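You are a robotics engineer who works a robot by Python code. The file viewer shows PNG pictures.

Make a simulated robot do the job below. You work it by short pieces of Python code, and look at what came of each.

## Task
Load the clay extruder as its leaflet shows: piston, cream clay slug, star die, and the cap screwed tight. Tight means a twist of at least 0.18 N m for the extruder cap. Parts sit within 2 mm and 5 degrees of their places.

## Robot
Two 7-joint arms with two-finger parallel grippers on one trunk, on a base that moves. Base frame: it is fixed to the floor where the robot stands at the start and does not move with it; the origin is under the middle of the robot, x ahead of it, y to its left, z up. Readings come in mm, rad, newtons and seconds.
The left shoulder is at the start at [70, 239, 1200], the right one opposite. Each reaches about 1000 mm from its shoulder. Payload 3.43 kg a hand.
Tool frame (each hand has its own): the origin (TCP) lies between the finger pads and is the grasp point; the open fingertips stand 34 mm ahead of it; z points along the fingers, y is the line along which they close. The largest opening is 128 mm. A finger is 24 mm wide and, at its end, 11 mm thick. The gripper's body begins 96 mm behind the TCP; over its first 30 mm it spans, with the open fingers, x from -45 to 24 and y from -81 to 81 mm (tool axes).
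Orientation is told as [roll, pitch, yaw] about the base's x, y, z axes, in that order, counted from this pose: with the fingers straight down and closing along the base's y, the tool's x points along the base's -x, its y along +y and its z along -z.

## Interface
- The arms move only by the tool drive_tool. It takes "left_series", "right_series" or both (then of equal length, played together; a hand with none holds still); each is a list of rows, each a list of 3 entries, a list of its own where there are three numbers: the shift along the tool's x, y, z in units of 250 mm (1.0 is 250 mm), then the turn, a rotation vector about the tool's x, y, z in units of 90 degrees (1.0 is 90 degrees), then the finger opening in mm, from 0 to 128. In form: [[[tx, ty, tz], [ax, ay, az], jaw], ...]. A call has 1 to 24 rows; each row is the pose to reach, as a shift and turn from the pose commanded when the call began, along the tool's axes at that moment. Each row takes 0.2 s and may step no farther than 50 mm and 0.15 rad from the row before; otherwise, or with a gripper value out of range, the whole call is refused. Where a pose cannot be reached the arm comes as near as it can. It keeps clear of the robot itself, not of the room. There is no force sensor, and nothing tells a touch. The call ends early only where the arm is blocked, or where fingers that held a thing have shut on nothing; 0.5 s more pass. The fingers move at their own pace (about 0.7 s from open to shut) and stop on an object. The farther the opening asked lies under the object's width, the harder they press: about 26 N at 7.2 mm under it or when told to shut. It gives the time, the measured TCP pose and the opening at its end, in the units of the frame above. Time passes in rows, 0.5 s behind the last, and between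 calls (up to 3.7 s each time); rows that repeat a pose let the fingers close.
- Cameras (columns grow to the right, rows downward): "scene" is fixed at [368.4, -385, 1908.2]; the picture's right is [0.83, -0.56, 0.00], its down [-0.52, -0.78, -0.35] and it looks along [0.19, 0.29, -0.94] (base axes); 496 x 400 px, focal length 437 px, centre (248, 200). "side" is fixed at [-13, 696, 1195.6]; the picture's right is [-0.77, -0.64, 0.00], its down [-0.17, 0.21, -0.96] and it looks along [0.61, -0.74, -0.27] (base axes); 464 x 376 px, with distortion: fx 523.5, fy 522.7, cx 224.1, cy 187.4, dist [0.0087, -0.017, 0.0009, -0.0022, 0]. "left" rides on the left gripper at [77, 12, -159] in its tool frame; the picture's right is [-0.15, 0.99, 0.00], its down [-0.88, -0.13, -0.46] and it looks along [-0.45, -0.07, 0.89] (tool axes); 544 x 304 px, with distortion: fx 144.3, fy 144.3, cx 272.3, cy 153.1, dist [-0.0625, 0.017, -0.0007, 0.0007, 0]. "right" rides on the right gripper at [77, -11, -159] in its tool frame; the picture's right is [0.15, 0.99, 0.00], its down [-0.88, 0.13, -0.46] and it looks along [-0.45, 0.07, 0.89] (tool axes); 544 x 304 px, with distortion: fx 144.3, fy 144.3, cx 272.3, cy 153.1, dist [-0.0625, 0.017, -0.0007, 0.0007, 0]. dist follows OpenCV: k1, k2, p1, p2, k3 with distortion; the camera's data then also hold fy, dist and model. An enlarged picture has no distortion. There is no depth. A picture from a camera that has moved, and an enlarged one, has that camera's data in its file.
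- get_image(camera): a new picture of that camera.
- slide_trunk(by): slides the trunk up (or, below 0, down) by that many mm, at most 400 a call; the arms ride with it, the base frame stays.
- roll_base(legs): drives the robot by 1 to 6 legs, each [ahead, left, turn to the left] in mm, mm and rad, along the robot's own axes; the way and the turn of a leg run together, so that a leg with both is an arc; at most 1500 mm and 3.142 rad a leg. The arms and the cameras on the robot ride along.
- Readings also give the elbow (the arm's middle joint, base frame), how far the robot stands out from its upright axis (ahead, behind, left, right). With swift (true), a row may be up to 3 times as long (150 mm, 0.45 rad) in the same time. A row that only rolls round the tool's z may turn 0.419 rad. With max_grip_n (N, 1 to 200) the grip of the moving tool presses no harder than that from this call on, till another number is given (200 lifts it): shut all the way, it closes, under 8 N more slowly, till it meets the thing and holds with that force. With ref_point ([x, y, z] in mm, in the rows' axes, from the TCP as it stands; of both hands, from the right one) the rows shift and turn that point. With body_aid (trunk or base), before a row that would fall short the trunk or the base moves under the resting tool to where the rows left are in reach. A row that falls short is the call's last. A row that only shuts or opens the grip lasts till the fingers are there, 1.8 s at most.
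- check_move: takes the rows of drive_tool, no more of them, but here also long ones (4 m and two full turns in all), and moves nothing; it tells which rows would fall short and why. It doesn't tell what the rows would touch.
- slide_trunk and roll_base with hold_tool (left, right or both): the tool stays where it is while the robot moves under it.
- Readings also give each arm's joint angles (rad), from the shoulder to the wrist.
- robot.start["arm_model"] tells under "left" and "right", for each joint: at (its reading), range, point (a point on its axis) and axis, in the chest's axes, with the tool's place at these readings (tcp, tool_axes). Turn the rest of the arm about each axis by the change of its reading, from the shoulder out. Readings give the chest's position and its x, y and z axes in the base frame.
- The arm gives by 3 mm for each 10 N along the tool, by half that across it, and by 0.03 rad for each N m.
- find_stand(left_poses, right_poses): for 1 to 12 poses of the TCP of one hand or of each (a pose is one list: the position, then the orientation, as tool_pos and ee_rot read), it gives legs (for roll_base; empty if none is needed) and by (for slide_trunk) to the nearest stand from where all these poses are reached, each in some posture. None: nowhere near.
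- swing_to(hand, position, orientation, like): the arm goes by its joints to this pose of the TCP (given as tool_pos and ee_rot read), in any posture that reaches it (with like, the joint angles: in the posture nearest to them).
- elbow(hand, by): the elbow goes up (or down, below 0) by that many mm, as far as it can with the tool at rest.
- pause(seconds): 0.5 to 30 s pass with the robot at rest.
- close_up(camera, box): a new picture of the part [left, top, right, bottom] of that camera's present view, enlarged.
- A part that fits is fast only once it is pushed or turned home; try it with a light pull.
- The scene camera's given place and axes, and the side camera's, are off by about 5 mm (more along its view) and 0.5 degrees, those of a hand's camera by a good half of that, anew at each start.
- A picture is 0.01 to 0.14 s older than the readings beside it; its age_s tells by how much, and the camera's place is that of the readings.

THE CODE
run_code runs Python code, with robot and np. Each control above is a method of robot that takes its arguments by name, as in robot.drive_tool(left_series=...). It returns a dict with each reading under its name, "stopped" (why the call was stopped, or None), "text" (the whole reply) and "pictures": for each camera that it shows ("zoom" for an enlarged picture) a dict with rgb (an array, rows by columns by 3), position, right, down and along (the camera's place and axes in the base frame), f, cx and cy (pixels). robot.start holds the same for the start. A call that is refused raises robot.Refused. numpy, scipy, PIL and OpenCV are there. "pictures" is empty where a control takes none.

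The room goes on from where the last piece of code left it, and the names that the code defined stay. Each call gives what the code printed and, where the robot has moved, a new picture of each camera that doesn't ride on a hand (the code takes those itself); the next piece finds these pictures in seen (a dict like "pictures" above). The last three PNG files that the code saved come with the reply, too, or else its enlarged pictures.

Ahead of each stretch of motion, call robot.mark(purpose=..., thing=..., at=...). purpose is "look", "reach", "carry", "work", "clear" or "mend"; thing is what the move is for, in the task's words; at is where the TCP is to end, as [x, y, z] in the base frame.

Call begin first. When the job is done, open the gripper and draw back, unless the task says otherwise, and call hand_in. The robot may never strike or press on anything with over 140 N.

Request:
begin()

```text
The code runs in /workdir/runs/start0.
clock: 0.0
left_tool_pos: [517.8, 70.2, 1191.6]
left_ee_rot: [0.002, -0.002, 0.002]
left_opening: 127.8
left_joint angles: [1.854, 0.422, -1.306, 1.819, -1.215, 1.864, -1.656]
left_elbow: [455.6, 389.1, 1319.3]
right_tool_pos: [445.7, -387.2, 1192.7]
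right_ee_rot: [0.001, 0.001, -0.001]
right_opening: 128.0
right_joint angles: [-0.216, 2.238, 0.447, 2.049, -0.92, 1.414, -2.491]
right_elbow: [160.8, -567.8, 1463.8]
trunk travel left (down, up): [-680.0, 260.0]
robot x, y, heading: [1.3, 2.2, -0.001]
stands out: [568.0, 299.0, 457.0, 658.0]
chest position: [4.7, -1.3, 1200.2]
chest axes: [[1.0, 0.0, -0.0034], [0.0, 1.0, 0.0011], [0.0034, -0.0011, 1.0]]
at 0 s; pictures: scene, side
```

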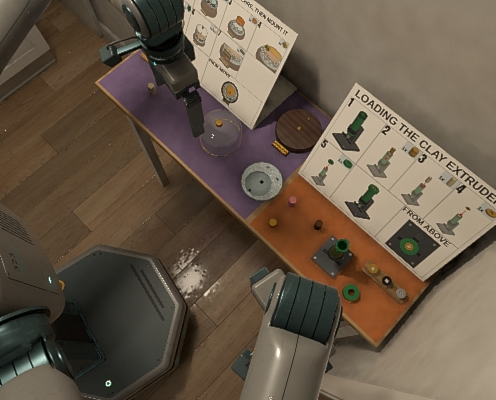

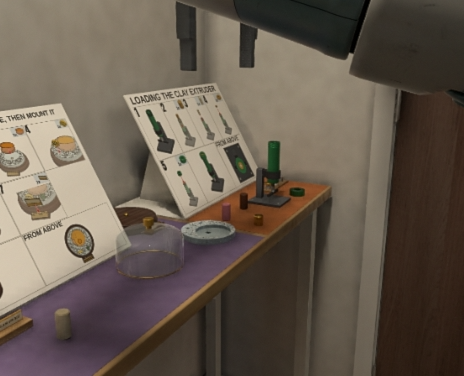

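```python
from PIL import Image
import numpy as np
def sv(p,name,s=1):
    im=Image.fromarray(np.asarray(p['rgb']).astype(np.uint8))
    if s!=1: im=im.resize((int(im.width*s),int(im.height*s)),Image.LANCZOS)
    im.save(name)
def cu(cam,box,name=None,s=1):
    r=robot.close_up(camera=cam,box=box)
    p=r['pictures']['zoom']
    if name: sv(p,name,s)
    return p
print(robot.start.keys())
p=cu('scene',[296,80,496,280],'a.png')
print(p['rgb'].shape,{k:v for k,v in p.items() if k!='rgb'})
p=cu('scene',[255,180,425,320],'b.png')
p=cu('side',[200,120,330,240],'c.png')
```

```text
dict_keys(['stopped', 'text', 'clock', 'left_tool_pos', 'left_ee_rot', 'left_opening', 'left_joint angles', 'left_elbow', 'right_tool_pos', 'right_ee_rot', 'right_opening', 'right_joint angles', 'right_elbow', 'trunk travel left (down, up)', 'robot x, y, heading', 'stands out', 'chest position', 'chest axes', 'pictures', 'arm_model'])
(400, 496, 3) {'position': array([ 368.4, -385. , 1908.2]), 'right': array([ 0.8315, -0.5555,  0.    ]), 'down': array([-0.5211, -0.7801, -0.3463]), 'along': array([ 0.1924,  0.288 , -0.9381]), 'f': 874.6, 'cx': 0.0, 'cy': 240.0, 'age_s': 0.079}
at 0 s; pictures: a.png, b.png, c.png
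```

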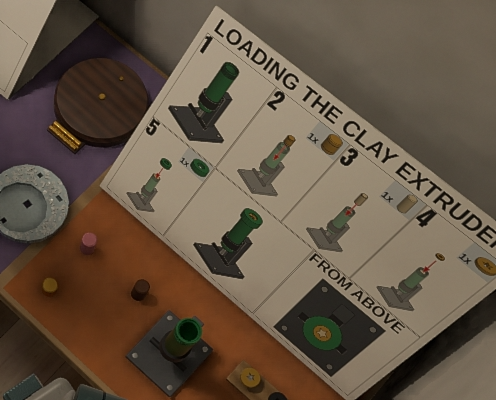

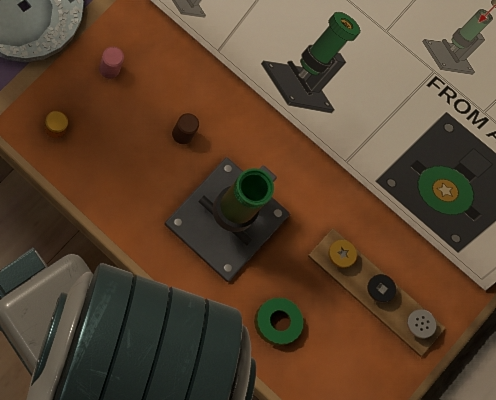

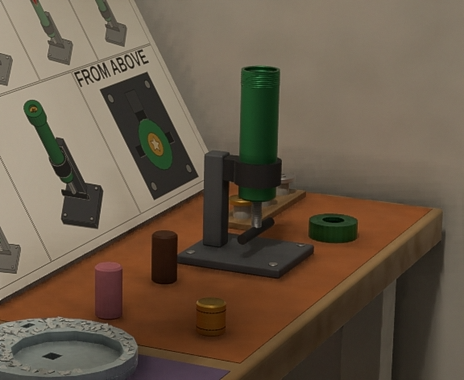

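```python
p=cu('scene',[355,120,435,190],'a.png',2)
p=cu('scene',[395,160,475,225],'b.png',2)
p=cu('scene',[425,180,496,245],'c.png',2)
```

```text
at 0 s; pictures: a.png, b.png, c.png
```

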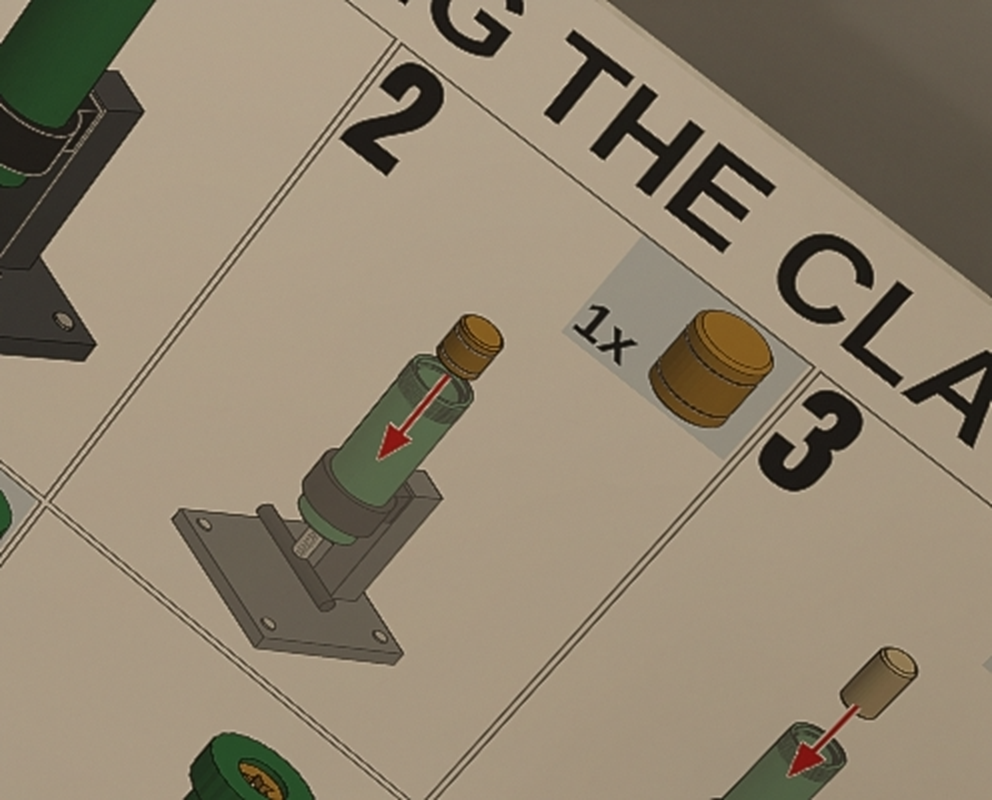

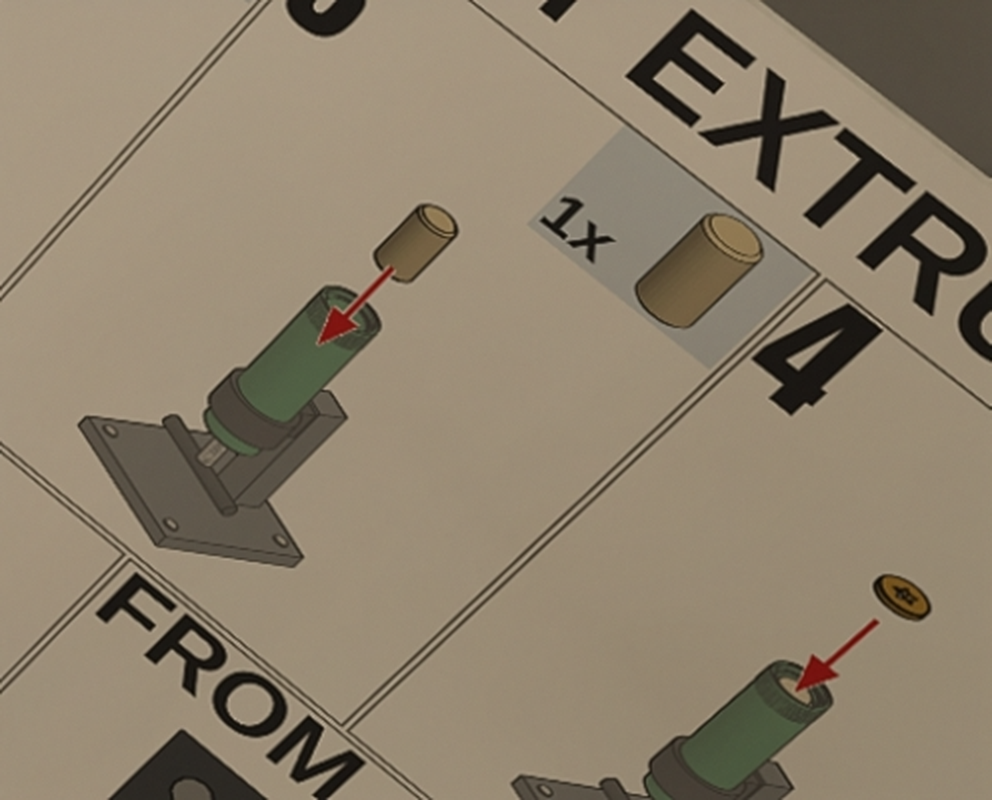

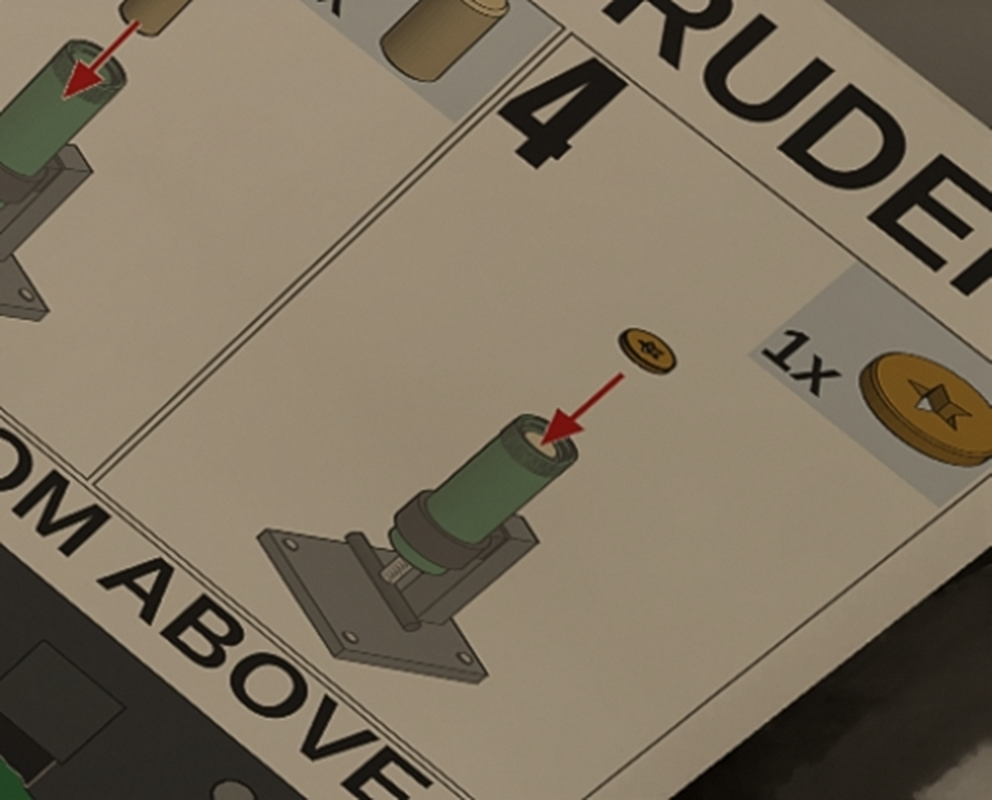

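```python
p=cu('scene',[300,145,390,225],'a.png',2)
p=cu('scene',[375,210,445,275],'b.png',2)
p=cu('scene',[355,255,415,305],'c.png',2)
```

```text
at 0 s; pictures: a.png, b.png, c.png
```

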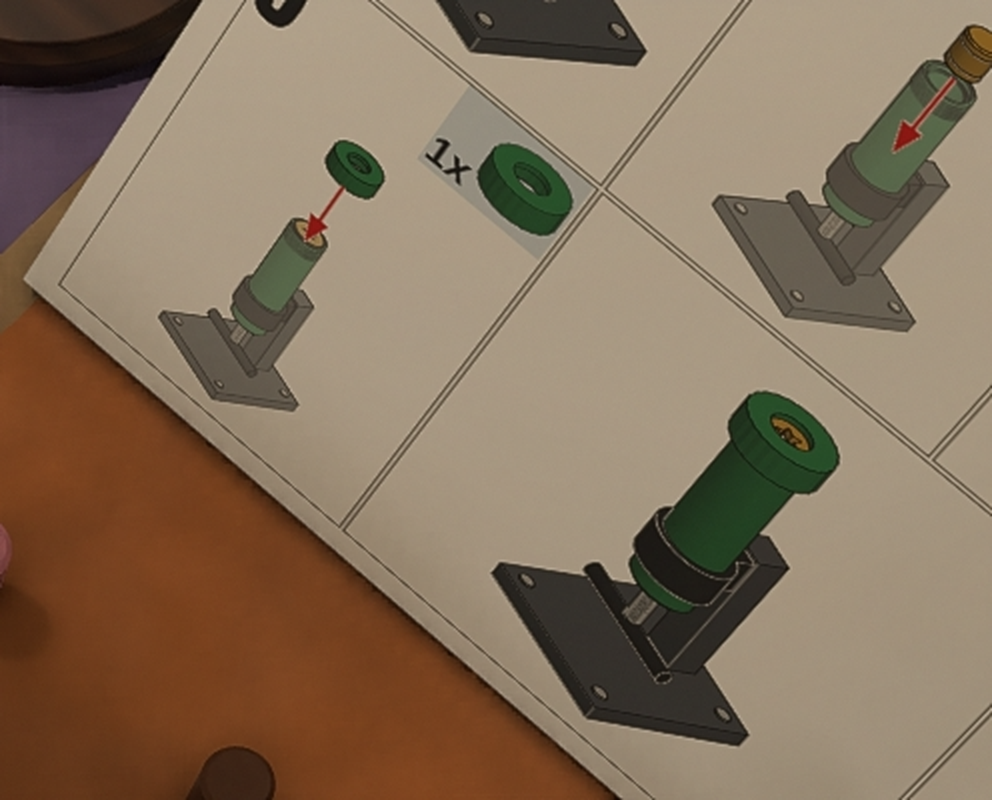

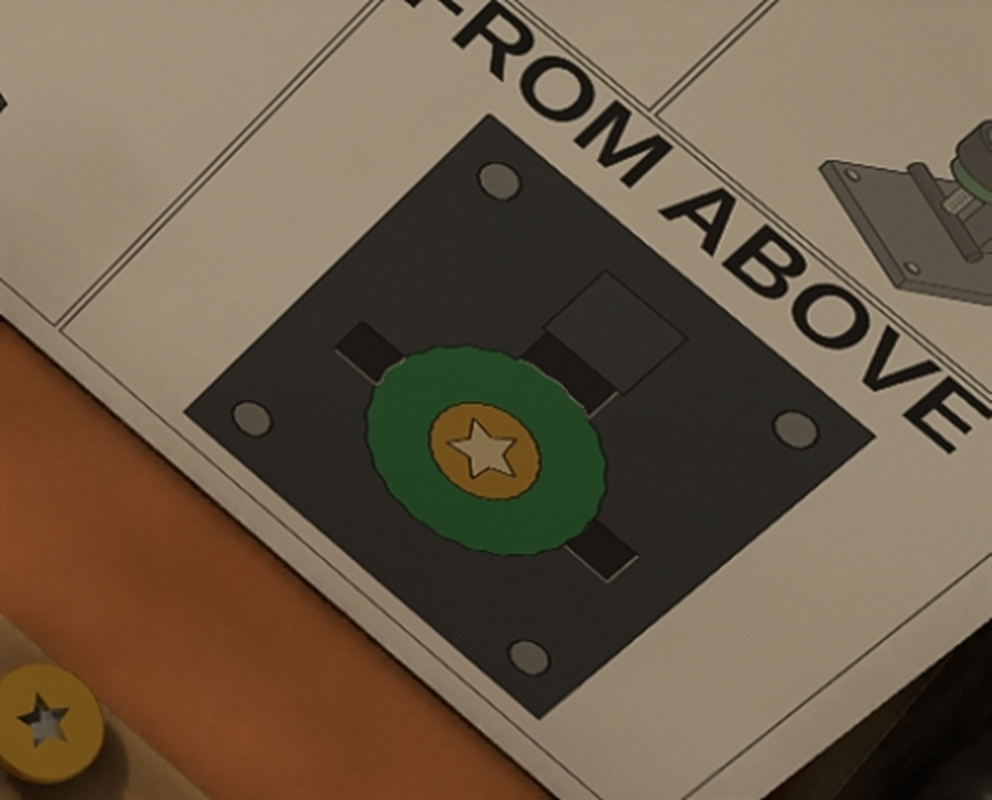

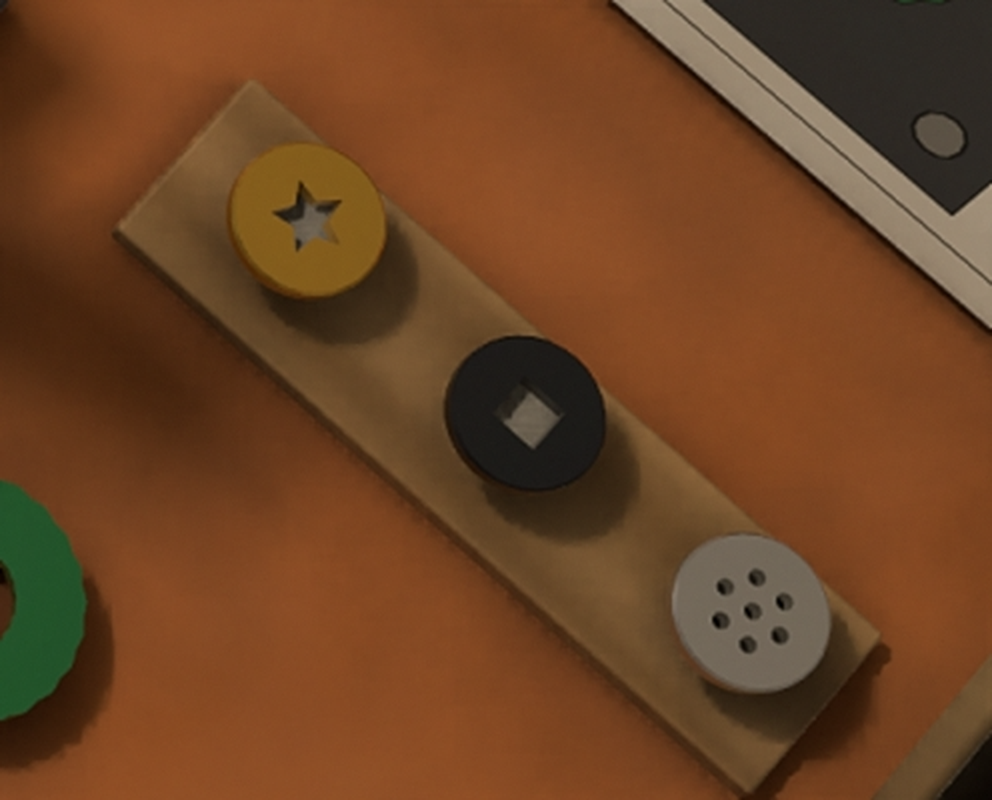

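```python
Z={}
Z['sc_ext']=cu('scene',[310,228,370,278],'a.png',2)
Z['si_ext']=cu('side',[240,135,320,210],'b.png',2)
Z['si_die']=cu('side',[255,168,315,208],'c.png',2)
for k,p in Z.items(): print(k,{a:b for a,b in p.items() if a!='rgb'})
print(robot.start['arm_model'])
for c in ['scene','side']: print({a:b for a,b in robot.start['pictures'][c].items() if a!='rgb'})
```

```text
sc_ext {'position': array([ 368.4, -385. , 1908.2]), 'right': array([ 0.8315, -0.5555,  0.    ]), 'down': array([-0.5211, -0.7801, -0.3463]), 'along': array([ 0.1924,  0.288 , -0.9381]), 'f': 3498.6, 'cx': -488.0, 'cy': -224.0, 'age_s': 0.079}
si_ext {'position': array([ -13. ,  696. , 1195.6]), 'right': array([-0.7706, -0.6373,  0.    ]), 'down': array([-0.1696,  0.2051, -0.964 ]), 'along': array([ 0.6143, -0.7429, -0.2661]), 'f': 2645.7, 'cx': -50.9, 'cy': 265.6, 'age_s': 0.068}
si_die {'position': array([ -13. ,  696. , 1195.6]), 'right': array([-0.7706, -0.6373,  0.    ]), 'down': array([-0.1696,  0.2051, -0.964 ]), 'along': array([ 0.6143, -0.7429, -0.2661]), 'f': 4040.3, 'cx': -238.5, 'cy': 185.5, 'age_s': 0.068}
{'left': {'at': [1.85389, 0.42254, -1.30498, 1.81898, -1.2151, 1.86384, -1.65614], 'range': [[-1.15192, 2.96706], [-0.40143, 2.56563], [-2.56563, 2.56563], [0.03491, 2.51327], [-2.86234, 2.86234], [-2.00713, 2.00713], [-3.00197, 3.00197]], 'point': [[65.9, 164.6, 0.4], [65.9, 240.7, 0.3], [178.3, 293.5, 33.4], [450.6, 387.8, 122.5], [489.5, 291.1, 164.8], [508.0, 72.8, 231.3], [508.4, 72.8, 176.3]], 'axis': [[0.0, -1.0, 0.0011], [-0.2826, 0.001, 0.9592], [-0.8748, -0.4104, -0.2573], [0.3761, -0.2405, -0.8948], [-0.0811, 0.9535, -0.2904], [0.9962, 0.0866, 0.0061], [-0.0063, 0.0011, 1.0]], 'slides': [False, False, False, False, False, False, False], 'tcp': [509.5, 72.6, -4.7], 'tool_axes':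 [[-1.0, -0.0014, -0.0062], [-0.0014, 1.0, -0.0012], [0.0063, -0.0011, -1.0]]}, 'right': {'at': [-0.21572, 2.23699, 0.44646, 2.04902, -0.91979, 1.41337, -2.49093], 'range': [[-1.15192, 2.96706], [-0.40143, 2.56563], [-2.56563, 2.56563], [0.03491, 2.51327], [-2.86234, 2.86234], [-2.00713, 2.00713], [-3.00197, 3.00197]], 'point': [[65.9, -162.0, 0.8], [65.9, -238.1, 0.8], [82.6, -339.1, 78.6], [152.7, -566.0, 264.6], [255.5, -520.3, 267.8], [435.6, -383.3, 232.9], [435.9, -383.3, 177.9]], 'axis': [[0.0, -1.0, 0.0011], [-0.9776, 0.0002, 0.2106], [0.1302, -0.7855, 0.605], [-0.2727, 0.5583, 0.7836], [0.7865, 0.5985, -0.1527], [-0.6061, 0.7954, -0.0042], [0.0058, -0.0008, -1.0]], 'slides': [False, False, False, False, False, False, False], 'tcp': [436.9, -383.5, -3.1], 'tool_axes': [[-1.0, -0.0004, -0.0058], [-0.0004, 1.0, -0.0009], [0.0058, -0.0008, -1.0]]}}
{'position': array([ 368.4, -385. , 1908.2]), 'right': array([ 0.8315, -0.5555,  0.    ]), 'down': array([-0.5211, -0.7801, -0.3463]), 'along': array([ 0.1924,  0.288 , -0.9381]), 'f': 437.3, 'cx': 248.0, 'cy': 200.0, 'age_s': 0.079}
{'position': array([ -13. ,  696. , 1195.6]), 'right': array([-0.7706, -0.6373,  0.    ]), 'down': array([-0.1696,  0.2051, -0.964 ]), 'along': array([ 0.6143, -0.7429, -0.2661]), 'f': 523.5, 'cx': 224.1, 'cy': 187.4, 'fy': 522.7, 'dist': array([ 0.0087, -0.017 ,  0.0009, -0.0022,  0.    ]), 'model': 'radial', 'age_s': 0.068}
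at 0 s; pictures: a.png, b.png, c.png
```

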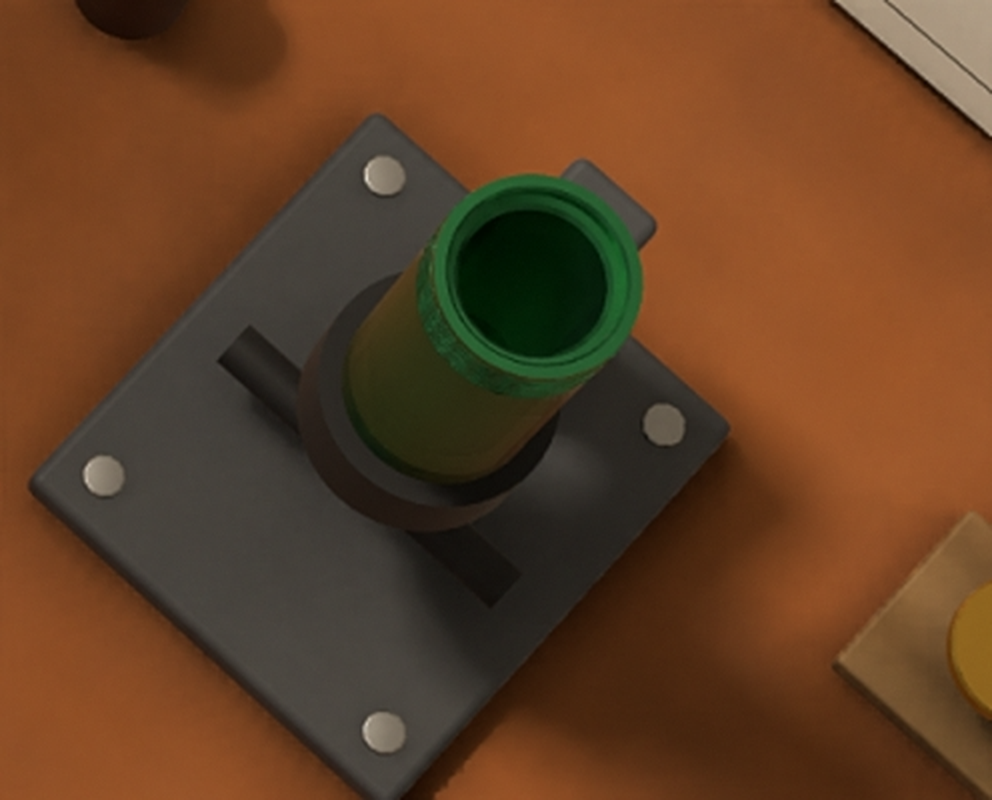

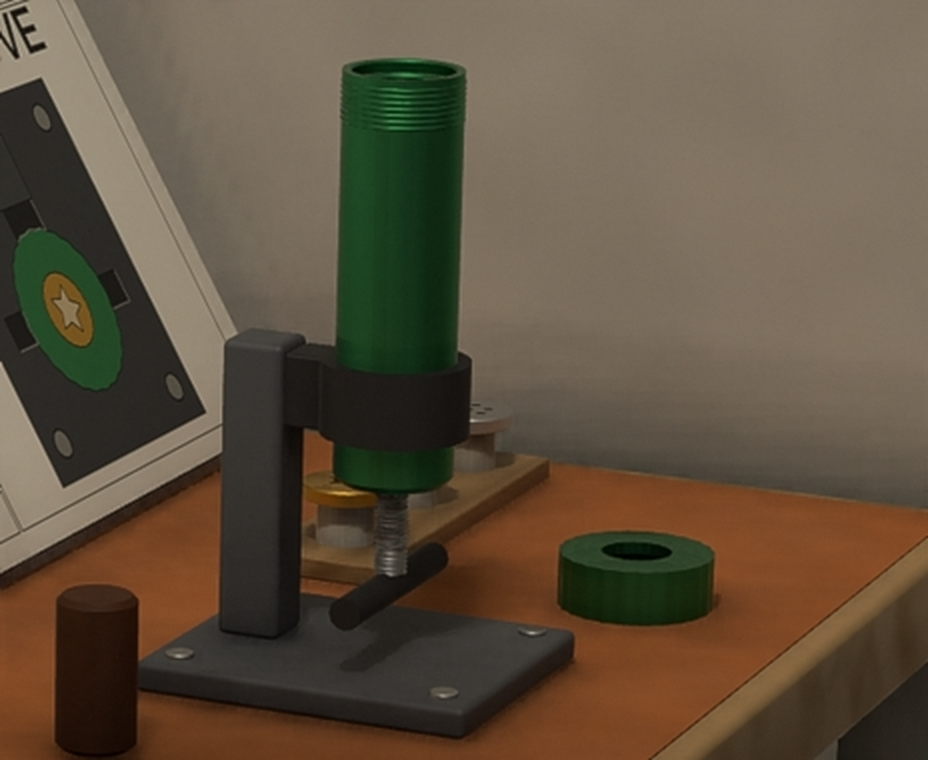

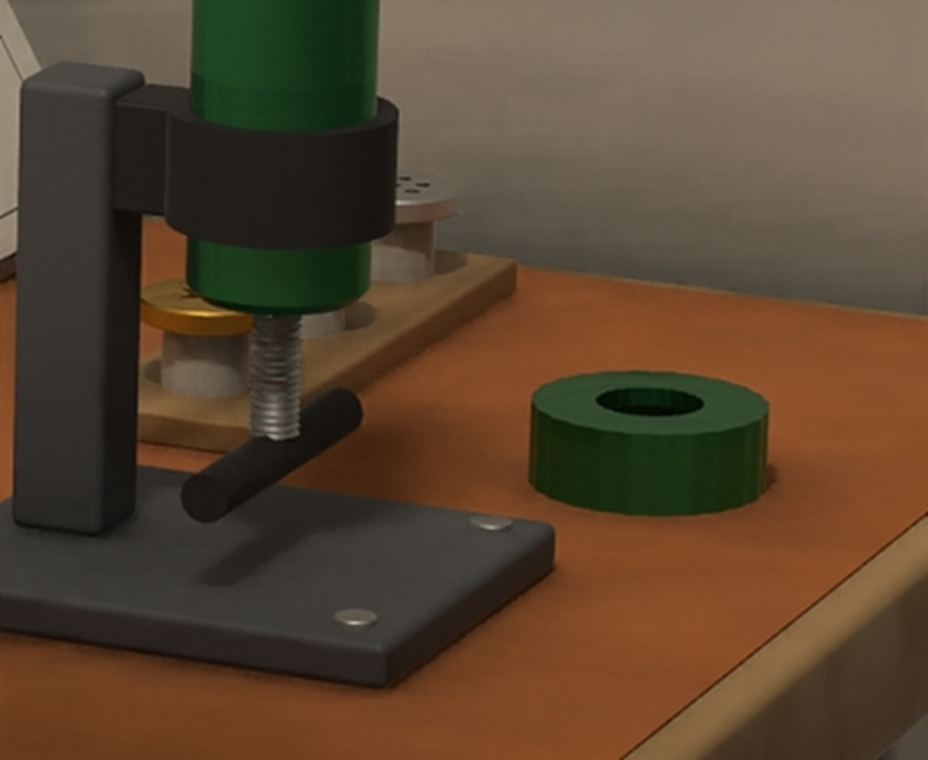

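```python
Z['sc_pis']=cu('scene',[255,190,335,250])
Z['si_pis']=cu('side',[210,185,280,240])
Z['sc_slug']=cu('scene',[120,62,180,112])
Z['si_slug']=cu('side',[30,295,100,355])
Z['sc_cap']=cu('scene',[330,255,395,310])
def tile(ps,name,s=2):
    ims=[Image.fromarray(np.asarray(p['rgb']).astype(np.uint8)) for p in ps]
    ims=[i.resize((int(i.width*s),int(i.height*s)),Image.LANCZOS) for i in ims]
    W=sum(i.width for i in ims);H=max(i.height for i in ims)
    o=Image.new('RGB',(W,H));x=0
    for i in ims:o.paste(i,(x,0));x+=i.width
    o.save(name)
tile([Z['sc_pis'],Z['si_pis']],'a.png');tile([Z['sc_slug'],Z['si_slug']],'b.png');sv(Z['sc_cap'],'c.png',2)
```

```text
at 0 s; pictures: a.png, b.png, c.png
```

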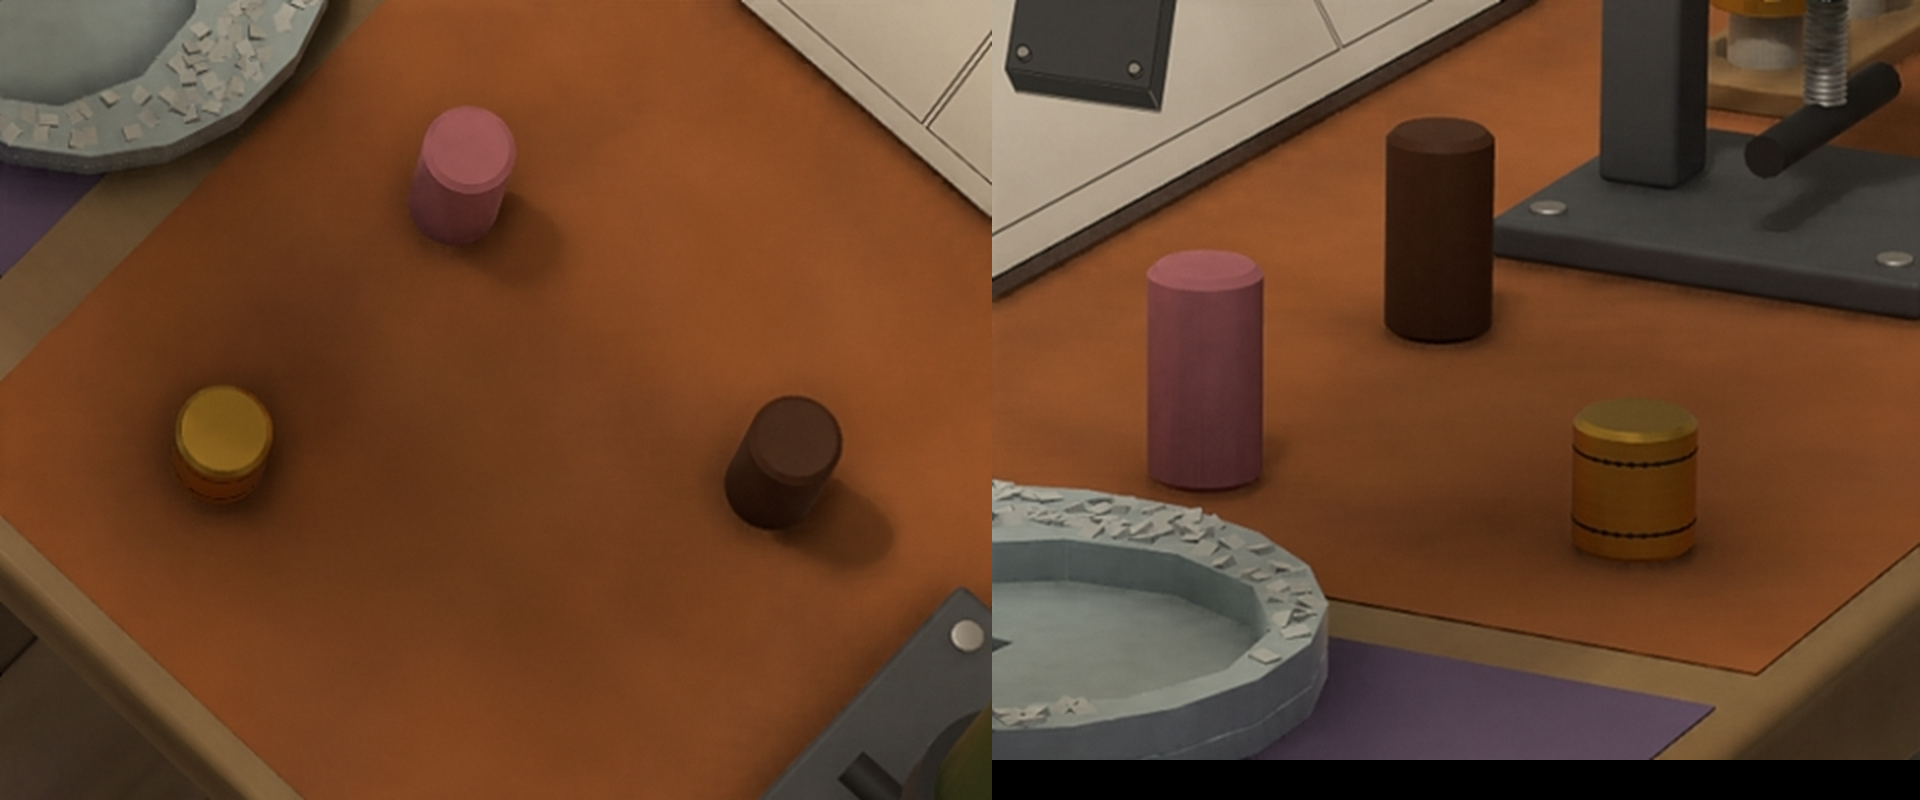

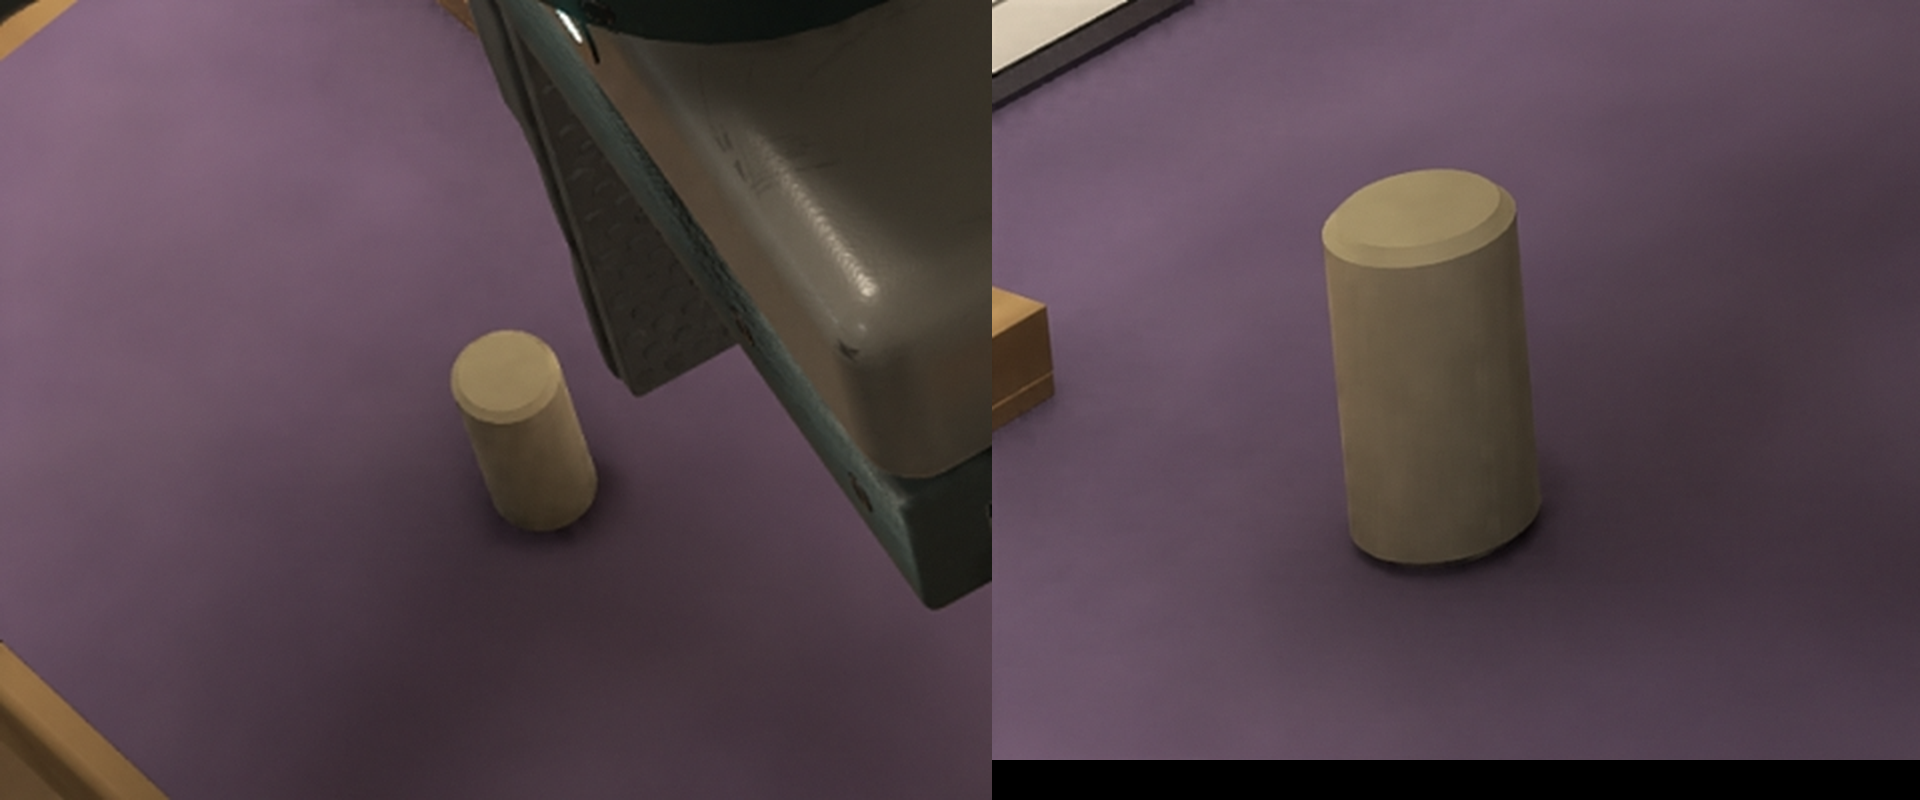

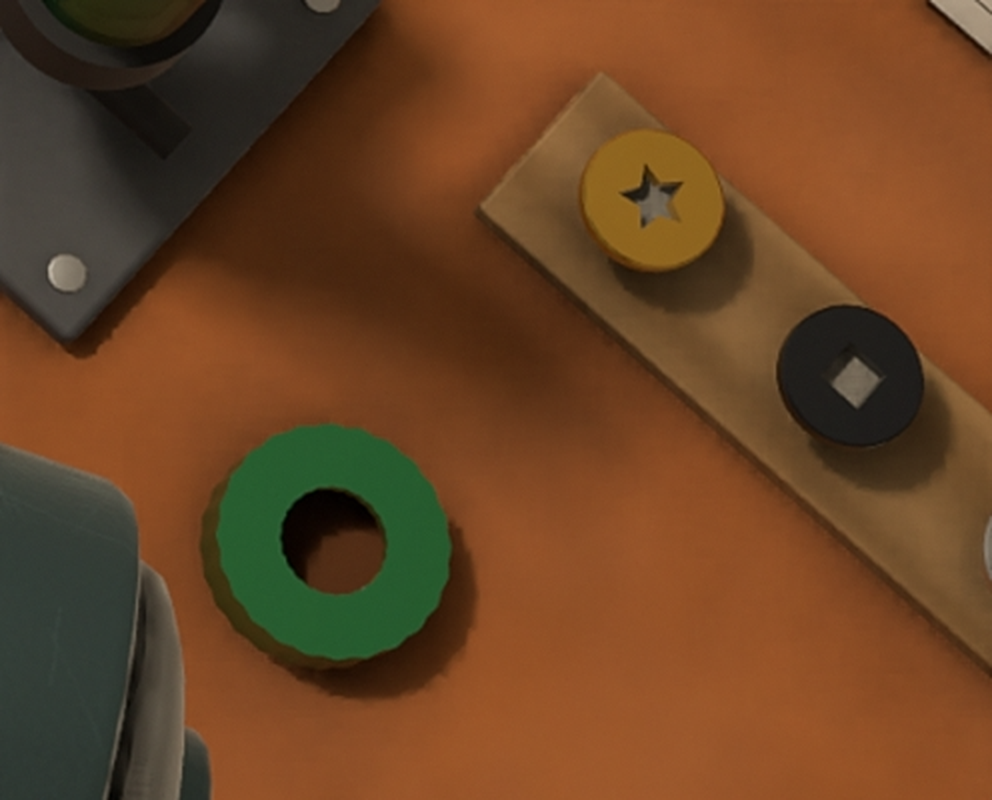

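```python
import cv2
from scipy.spatial.transform import Rotation as Rot
from scipy.optimize import least_squares
np.set_printoptions(precision=2,suppress=True,linewidth=160)
def ray(p,u,v):
    x=(u-p['cx'])/p['f'];y=(v-p['cy'])/p.get('fy',p['f'])
    if 'dist' in p and p['dist'] is not None:
        K=np.array([[p['f'],0,p['cx']],[0,p.get('fy',p['f']),p['cy']],[0,0,1]])
        x,y=cv2.undistortPoints(np.array([[[u,v]]],float),K,np.array(p['dist']))[0,0]
    d=np.array(p['right'])*x+np.array(p['down'])*y+np.array(p['along'])
    return np.array(p['position'],float),d/np.linalg.norm(d)
def proj(p,X):
    X=np.atleast_2d(X)-np.array(p['position'])
    z=X@np.array(p['along']);x=X@np.array(p['right'])/z;y=X@np.array(p['down'])/z
    if 'dist' in p and p['dist'] is not None:
        k1,k2,p1,p2,k3=p['dist'];r2=x*x+y*y;s=1+k1*r2+k2*r2*r2+k3*r2**3
        x,y=x*s+2*p1*x*y+p2*(r2+2*x*x),y*s+p1*(r2+2*y*y)+2*p2*x*y
    return np.c_[x*p['f']+p['cx'],y*p.get('fy',p['f'])+p['cy']]
def tri(*obs):
    A=np.zeros((3,3));b=np.zeros(3);rs=[]
    for p,u,v in obs:
        o,d=ray(p,u,v);M=np.eye(3)-np.outer(d,d);A+=M;b+=M@o;rs.append((o,M))
    X=np.linalg.solve(A,b)
    return X,[round(float(np.linalg.norm(M@(X-o))),2) for o,M in rs]
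def onz(p,u,v,z):
    o,d=ray(p,u,v);return o+d*(z-o[2])/d[2]
def size(p,X,px): return px*((X-p['position'])@p['along'])/p['f']
pairs={
'barrel':(('sc_ext',538,276),('si_ext',404,70)),
'b1':(('sc_ext',384,175),('si_ext',180,653)),
'b2':(('sc_ext',103,475),('si_ext',443,692)),
'b3':(('sc_ext',384,732),('si_ext',531,631)),
'cap':(('sc_cap',334,541),('si_die',650,401)),
'die':(('sc_cap',653,199),('si_die',203,297)),
'pis':(('sc_pis',224,430),('si_pis',1635-992,416)),
'pink':(('sc_pis',469,146),('si_pis',1205-992,266)),
'brown':(('sc_pis',796,437),('si_pis',1440-992,131)),
'slug':(('sc_slug',504,371),('si_slug',1418-992,208)),
}
T={}
for k,ob in pairs.items():
    X,r=tri(*[(Z[n],u/2,v/2) for n,u,v in ob]);T[k]=X;print(k,X,r)
print('barrel OD',size(Z['si_ext'],T['barrel'],125/2),size(Z['sc_ext'],T['barrel'],207/2),'recess',size(Z['sc_ext'],T['barrel'],180/2),'bore',size(Z['sc_ext'],T['barrel'],152/2))
print('piston',size(Z['si_pis'],T['pis'],125/2),size(Z['sc_pis'],T['pis'],98/2))
print('slug',size(Z['si_pis'],T['pink'],116/2),size(Z['sc_pis'],T['pink'],93/2))
print('die',size(Z['sc_cap'],T['die'],142/2),'cap',size(Z['sc_cap'],T['cap'],236/2),size(Z['si_die'],T['cap'],239/2),'hole',size(Z['sc_cap'],T['cap'],106/2))
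print('h cap',size(Z['si_die'],T['cap'],80/2)/0.96,'h pis',size(Z['si_pis'],T['pis'],124/2)/.94,'h slug',size(Z['si_pis'],T['pink'],210/2)/.95)
```

```text
barrel [ 668.83 -304.14  975.01] [5.05, 5.05]
b1 [ 703.07 -265.81  837.26] [5.82, 5.82]
b2 [ 637.58 -279.45  836.97] [5.57, 5.57]
b3 [ 649.68 -335.38  836.44] [5.38, 5.38]
cap [ 657.84 -395.52  841.85] [5.26, 5.26]
die [ 735.82 -380.64  849.38] [5.01, 5.01]
pis [ 599.33 -148.84  849.79] [5.92, 5.92]
pink [ 672.41 -130.61  864.88] [6.18, 6.18]
brown [ 690.81 -217.38  864.69] [5.9, 5.9]
slug [539.09 365.23 867.05] [8.18, 8.18]
barrel OD 28.83338900596284 28.296863600946267 recess 24.60596834864893 bore 20.77837327219243
piston 19.74454873623508 19.975590399270374
slug 18.779870127043196 19.04473626834483
die 23.77968617922006 cap 39.06741178274171 38.956526406652976 hole 17.5472273261467
h cap 13.583168203156546 h pis 20.836800368452344 h slug 35.78741131287724
at 0 s; pictures: none, as the robot has not moved
```

```python
r=robot.get_image(camera='right');pr=r['pictures']['right'];sv(pr,'a.png',2.5)
print(r['text'])
print({a:b for a,b in pr.items() if a!='rgb'})
r=robot.get_image(camera='left');pl=r['pictures']['left'];sv(pl,'b.png',2.5)
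np.set_printoptions(precision=4)
print({a:b for a,b in pl.items() if a!='rgb'})
Z['si_lf']=cu('side',[165,0,270,85],'c.png',2)
print({k:v for k,v in r.items() if k not in('pictures','text')})
```

```text
taken
{'position': array([ 367.1, -398.9, 1352.2]), 'right': array([-0.15,  0.99,  0.  ]), 'down': array([0.88, 0.13, 0.45]), 'along': array([ 0.45,  0.07, -0.89]), 'f': 144.3, 'cx': 272.3, 'cy': 153.1, 'fy': 144.3, 'dist': array([-0.06,  0.02, -0.  ,  0.  ,  0.  ]), 'model': 'radial', 'age_s': 0.034}
{'position': array([ 440.5,   80.9, 1351.4]), 'right': array([0.143 , 0.9897, 0.0001]), 'down': array([ 0.8813, -0.1275,  0.455 ]), 'along': array([ 0.4504, -0.065 , -0.8905]), 'f': 144.3, 'cx': 272.3, 'cy': 153.1, 'fy': 144.3, 'dist': array([-0.0625,  0.017 , -0.0007,  0.0007,  0.    ]), 'model': 'radial', 'age_s': 0.017}
{'stopped': None, 'taken': ''}
at 0 s; pictures: a.png, b.png, c.png
```

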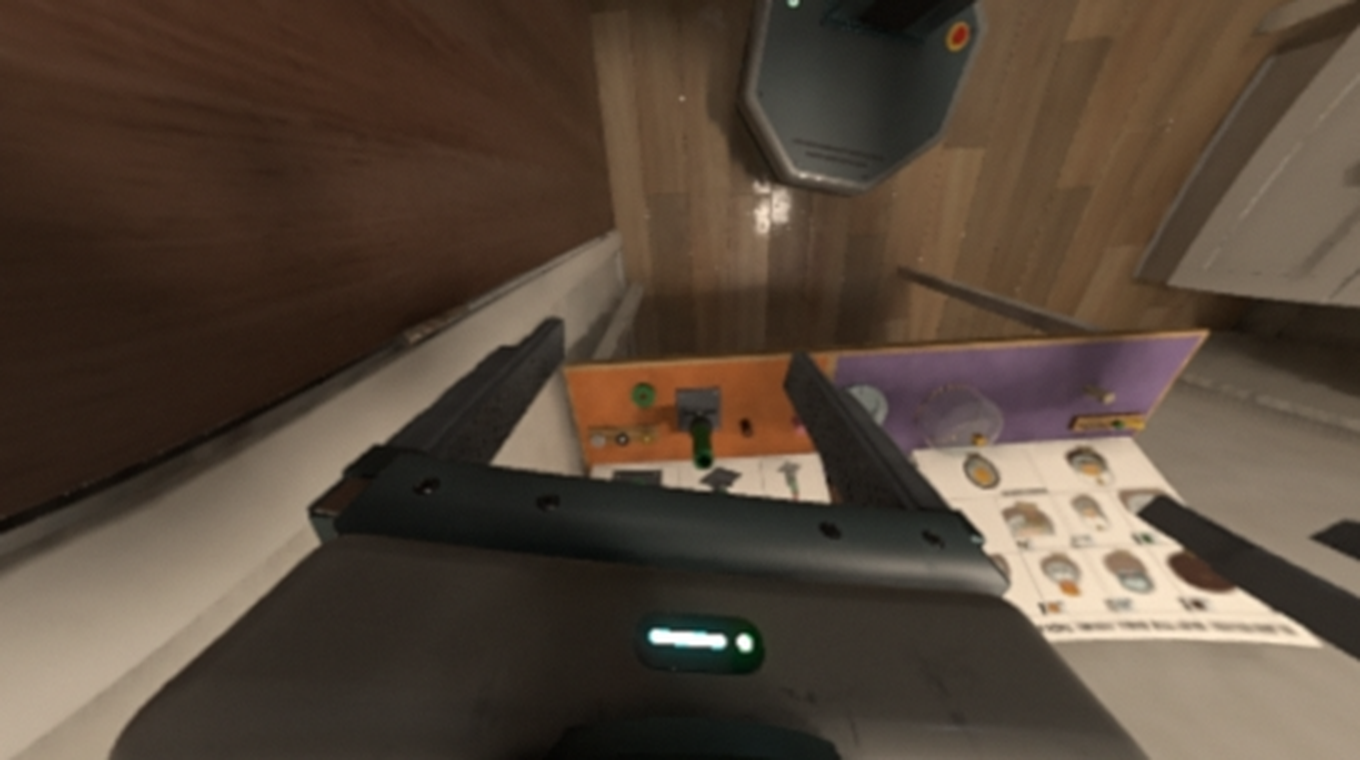

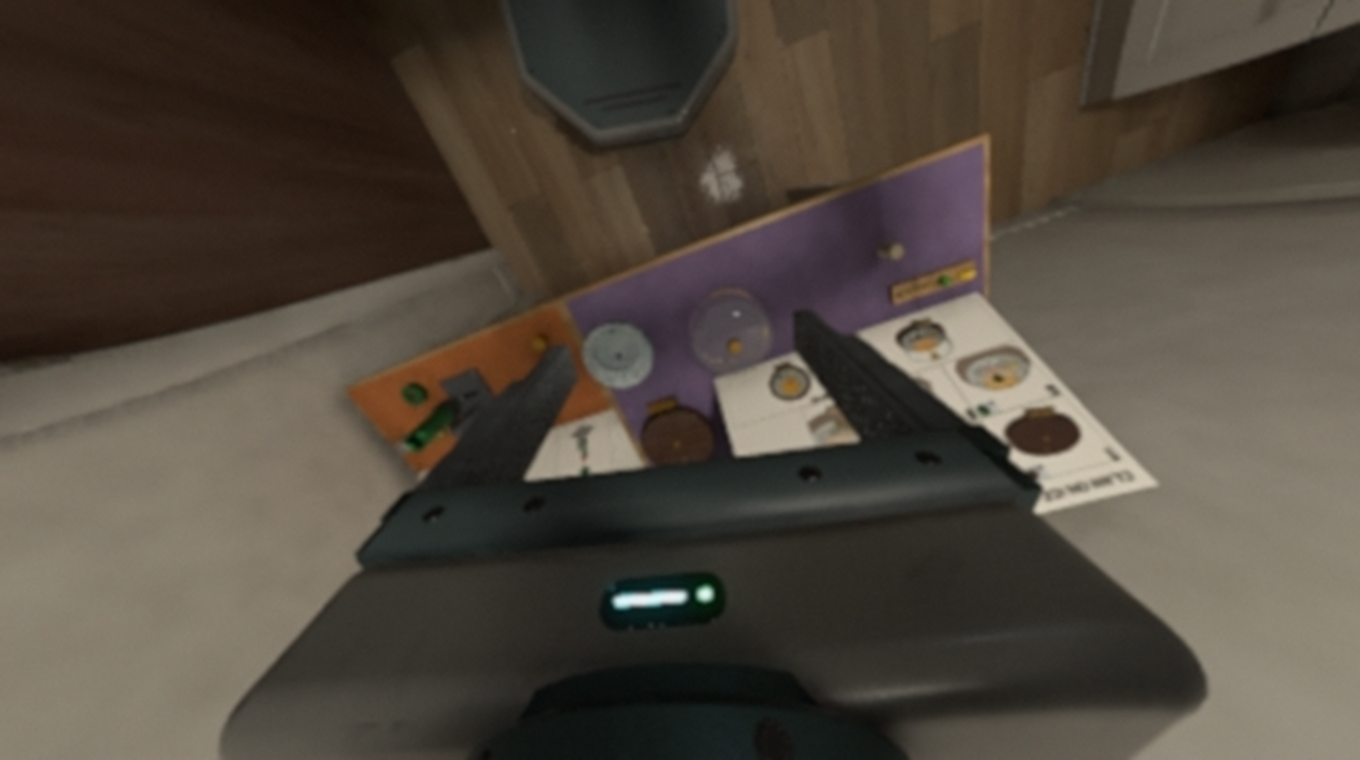

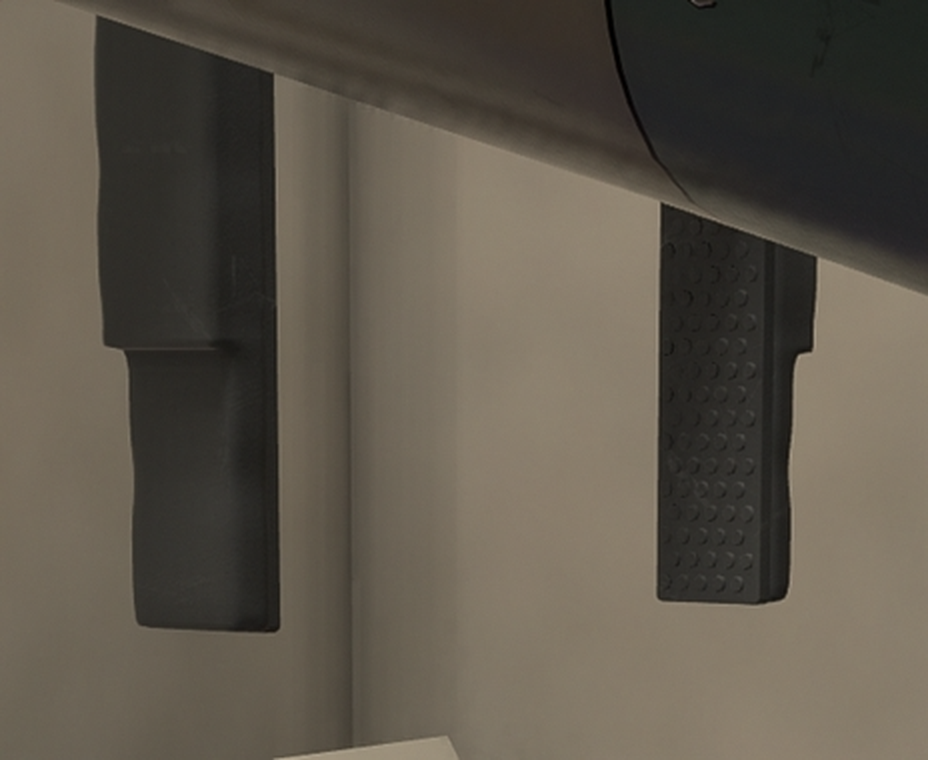

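```python
np.set_printoptions(precision=2)
for n,(u,v),z in [('wall',(612,232),0),('wall',(592,10),0),('basefront',(790,185),250),('basefront',(862,195),250),('baseR',(742,100),250),('tabR',(565,367),828),('tabL',(1208,330),828),('legL',(900,270),0),('legR',(635,287),0),('cab',(1135,277),0)]:
    print(n,onz(pr,u/2.5,v/2.5,z))
S0=robot.start['pictures']['scene'];D0=robot.start['pictures']['side']
print('leaf1 top-left',tri((S0,356,83),(D0,123,96)))
print('leaf1 bot-left',tri((S0,299,174),(D0,184,218)))
print('leaf1 bot-right',onz(S0,424,281,828))
print('leaf2 top-right',tri((S0,299,33),(D0,61,103)))
print('dome knob',tri((S0,219,123),(D0,149,219)))
print('table', onz(S0,377,351,828),onz(S0,94,84,828))
Z['r_ext0']=cu('right',[230,140,320,190],'a.png',3)
Z['r_fin0']=cu('right',[205,110,340,185],'b.png',3)
Z['l_fin0']=cu('left',[205,105,340,180],'c.png',3)
print({a:b for a,b in Z['r_ext0'].items() if a!='rgb'})
```

```text
wall [ 498.34 -621.67    0.  ]
wall [ -92.06 -721.83    0.  ]
basefront [ 281.38 -109.39  250.  ]
basefront [272.39  96.12 250.  ]
baseR [ 112.99 -280.18  250.  ]
tabR [ 630.75 -547.28  828.  ]
tabL [416.72 459.07 828.  ]
legL [466.59 439.95   0.  ]
legR [ 678.68 -523.54    0.  ]
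cab [ 344.33 1366.94    0.  ]
leaf1 top-left (array([ 884.14,  -40.94, 1088.62]), [5.36, 5.36])
leaf1 bot-left (array([739.69, -72.09, 833.21]), [4.57, 4.57])
leaf1 bot-right [ 832.42 -471.3   828.  ]
leaf2 top-right (array([ 855.36,  133.88, 1092.63]), [8.41, 8.41])
dome knob (array([623.05, 134.67, 912.09]), [6.62, 6.62])
table [ 631.64 -533.33  828.  ] [416.66 496.48 828.  ]
{'position': array([ 367.1, -398.9, 1352.2]), 'right': array([-0.15,  0.99,  0.  ]), 'down': array([0.88, 0.13, 0.45]), 'along': array([ 0.45,  0.07, -0.89]), 'f': 862.9, 'cx': 255.8, 'cy': 81.5, 'age_s': 0.034}
at 0 s; pictures: a.png, b.png, c.png
```

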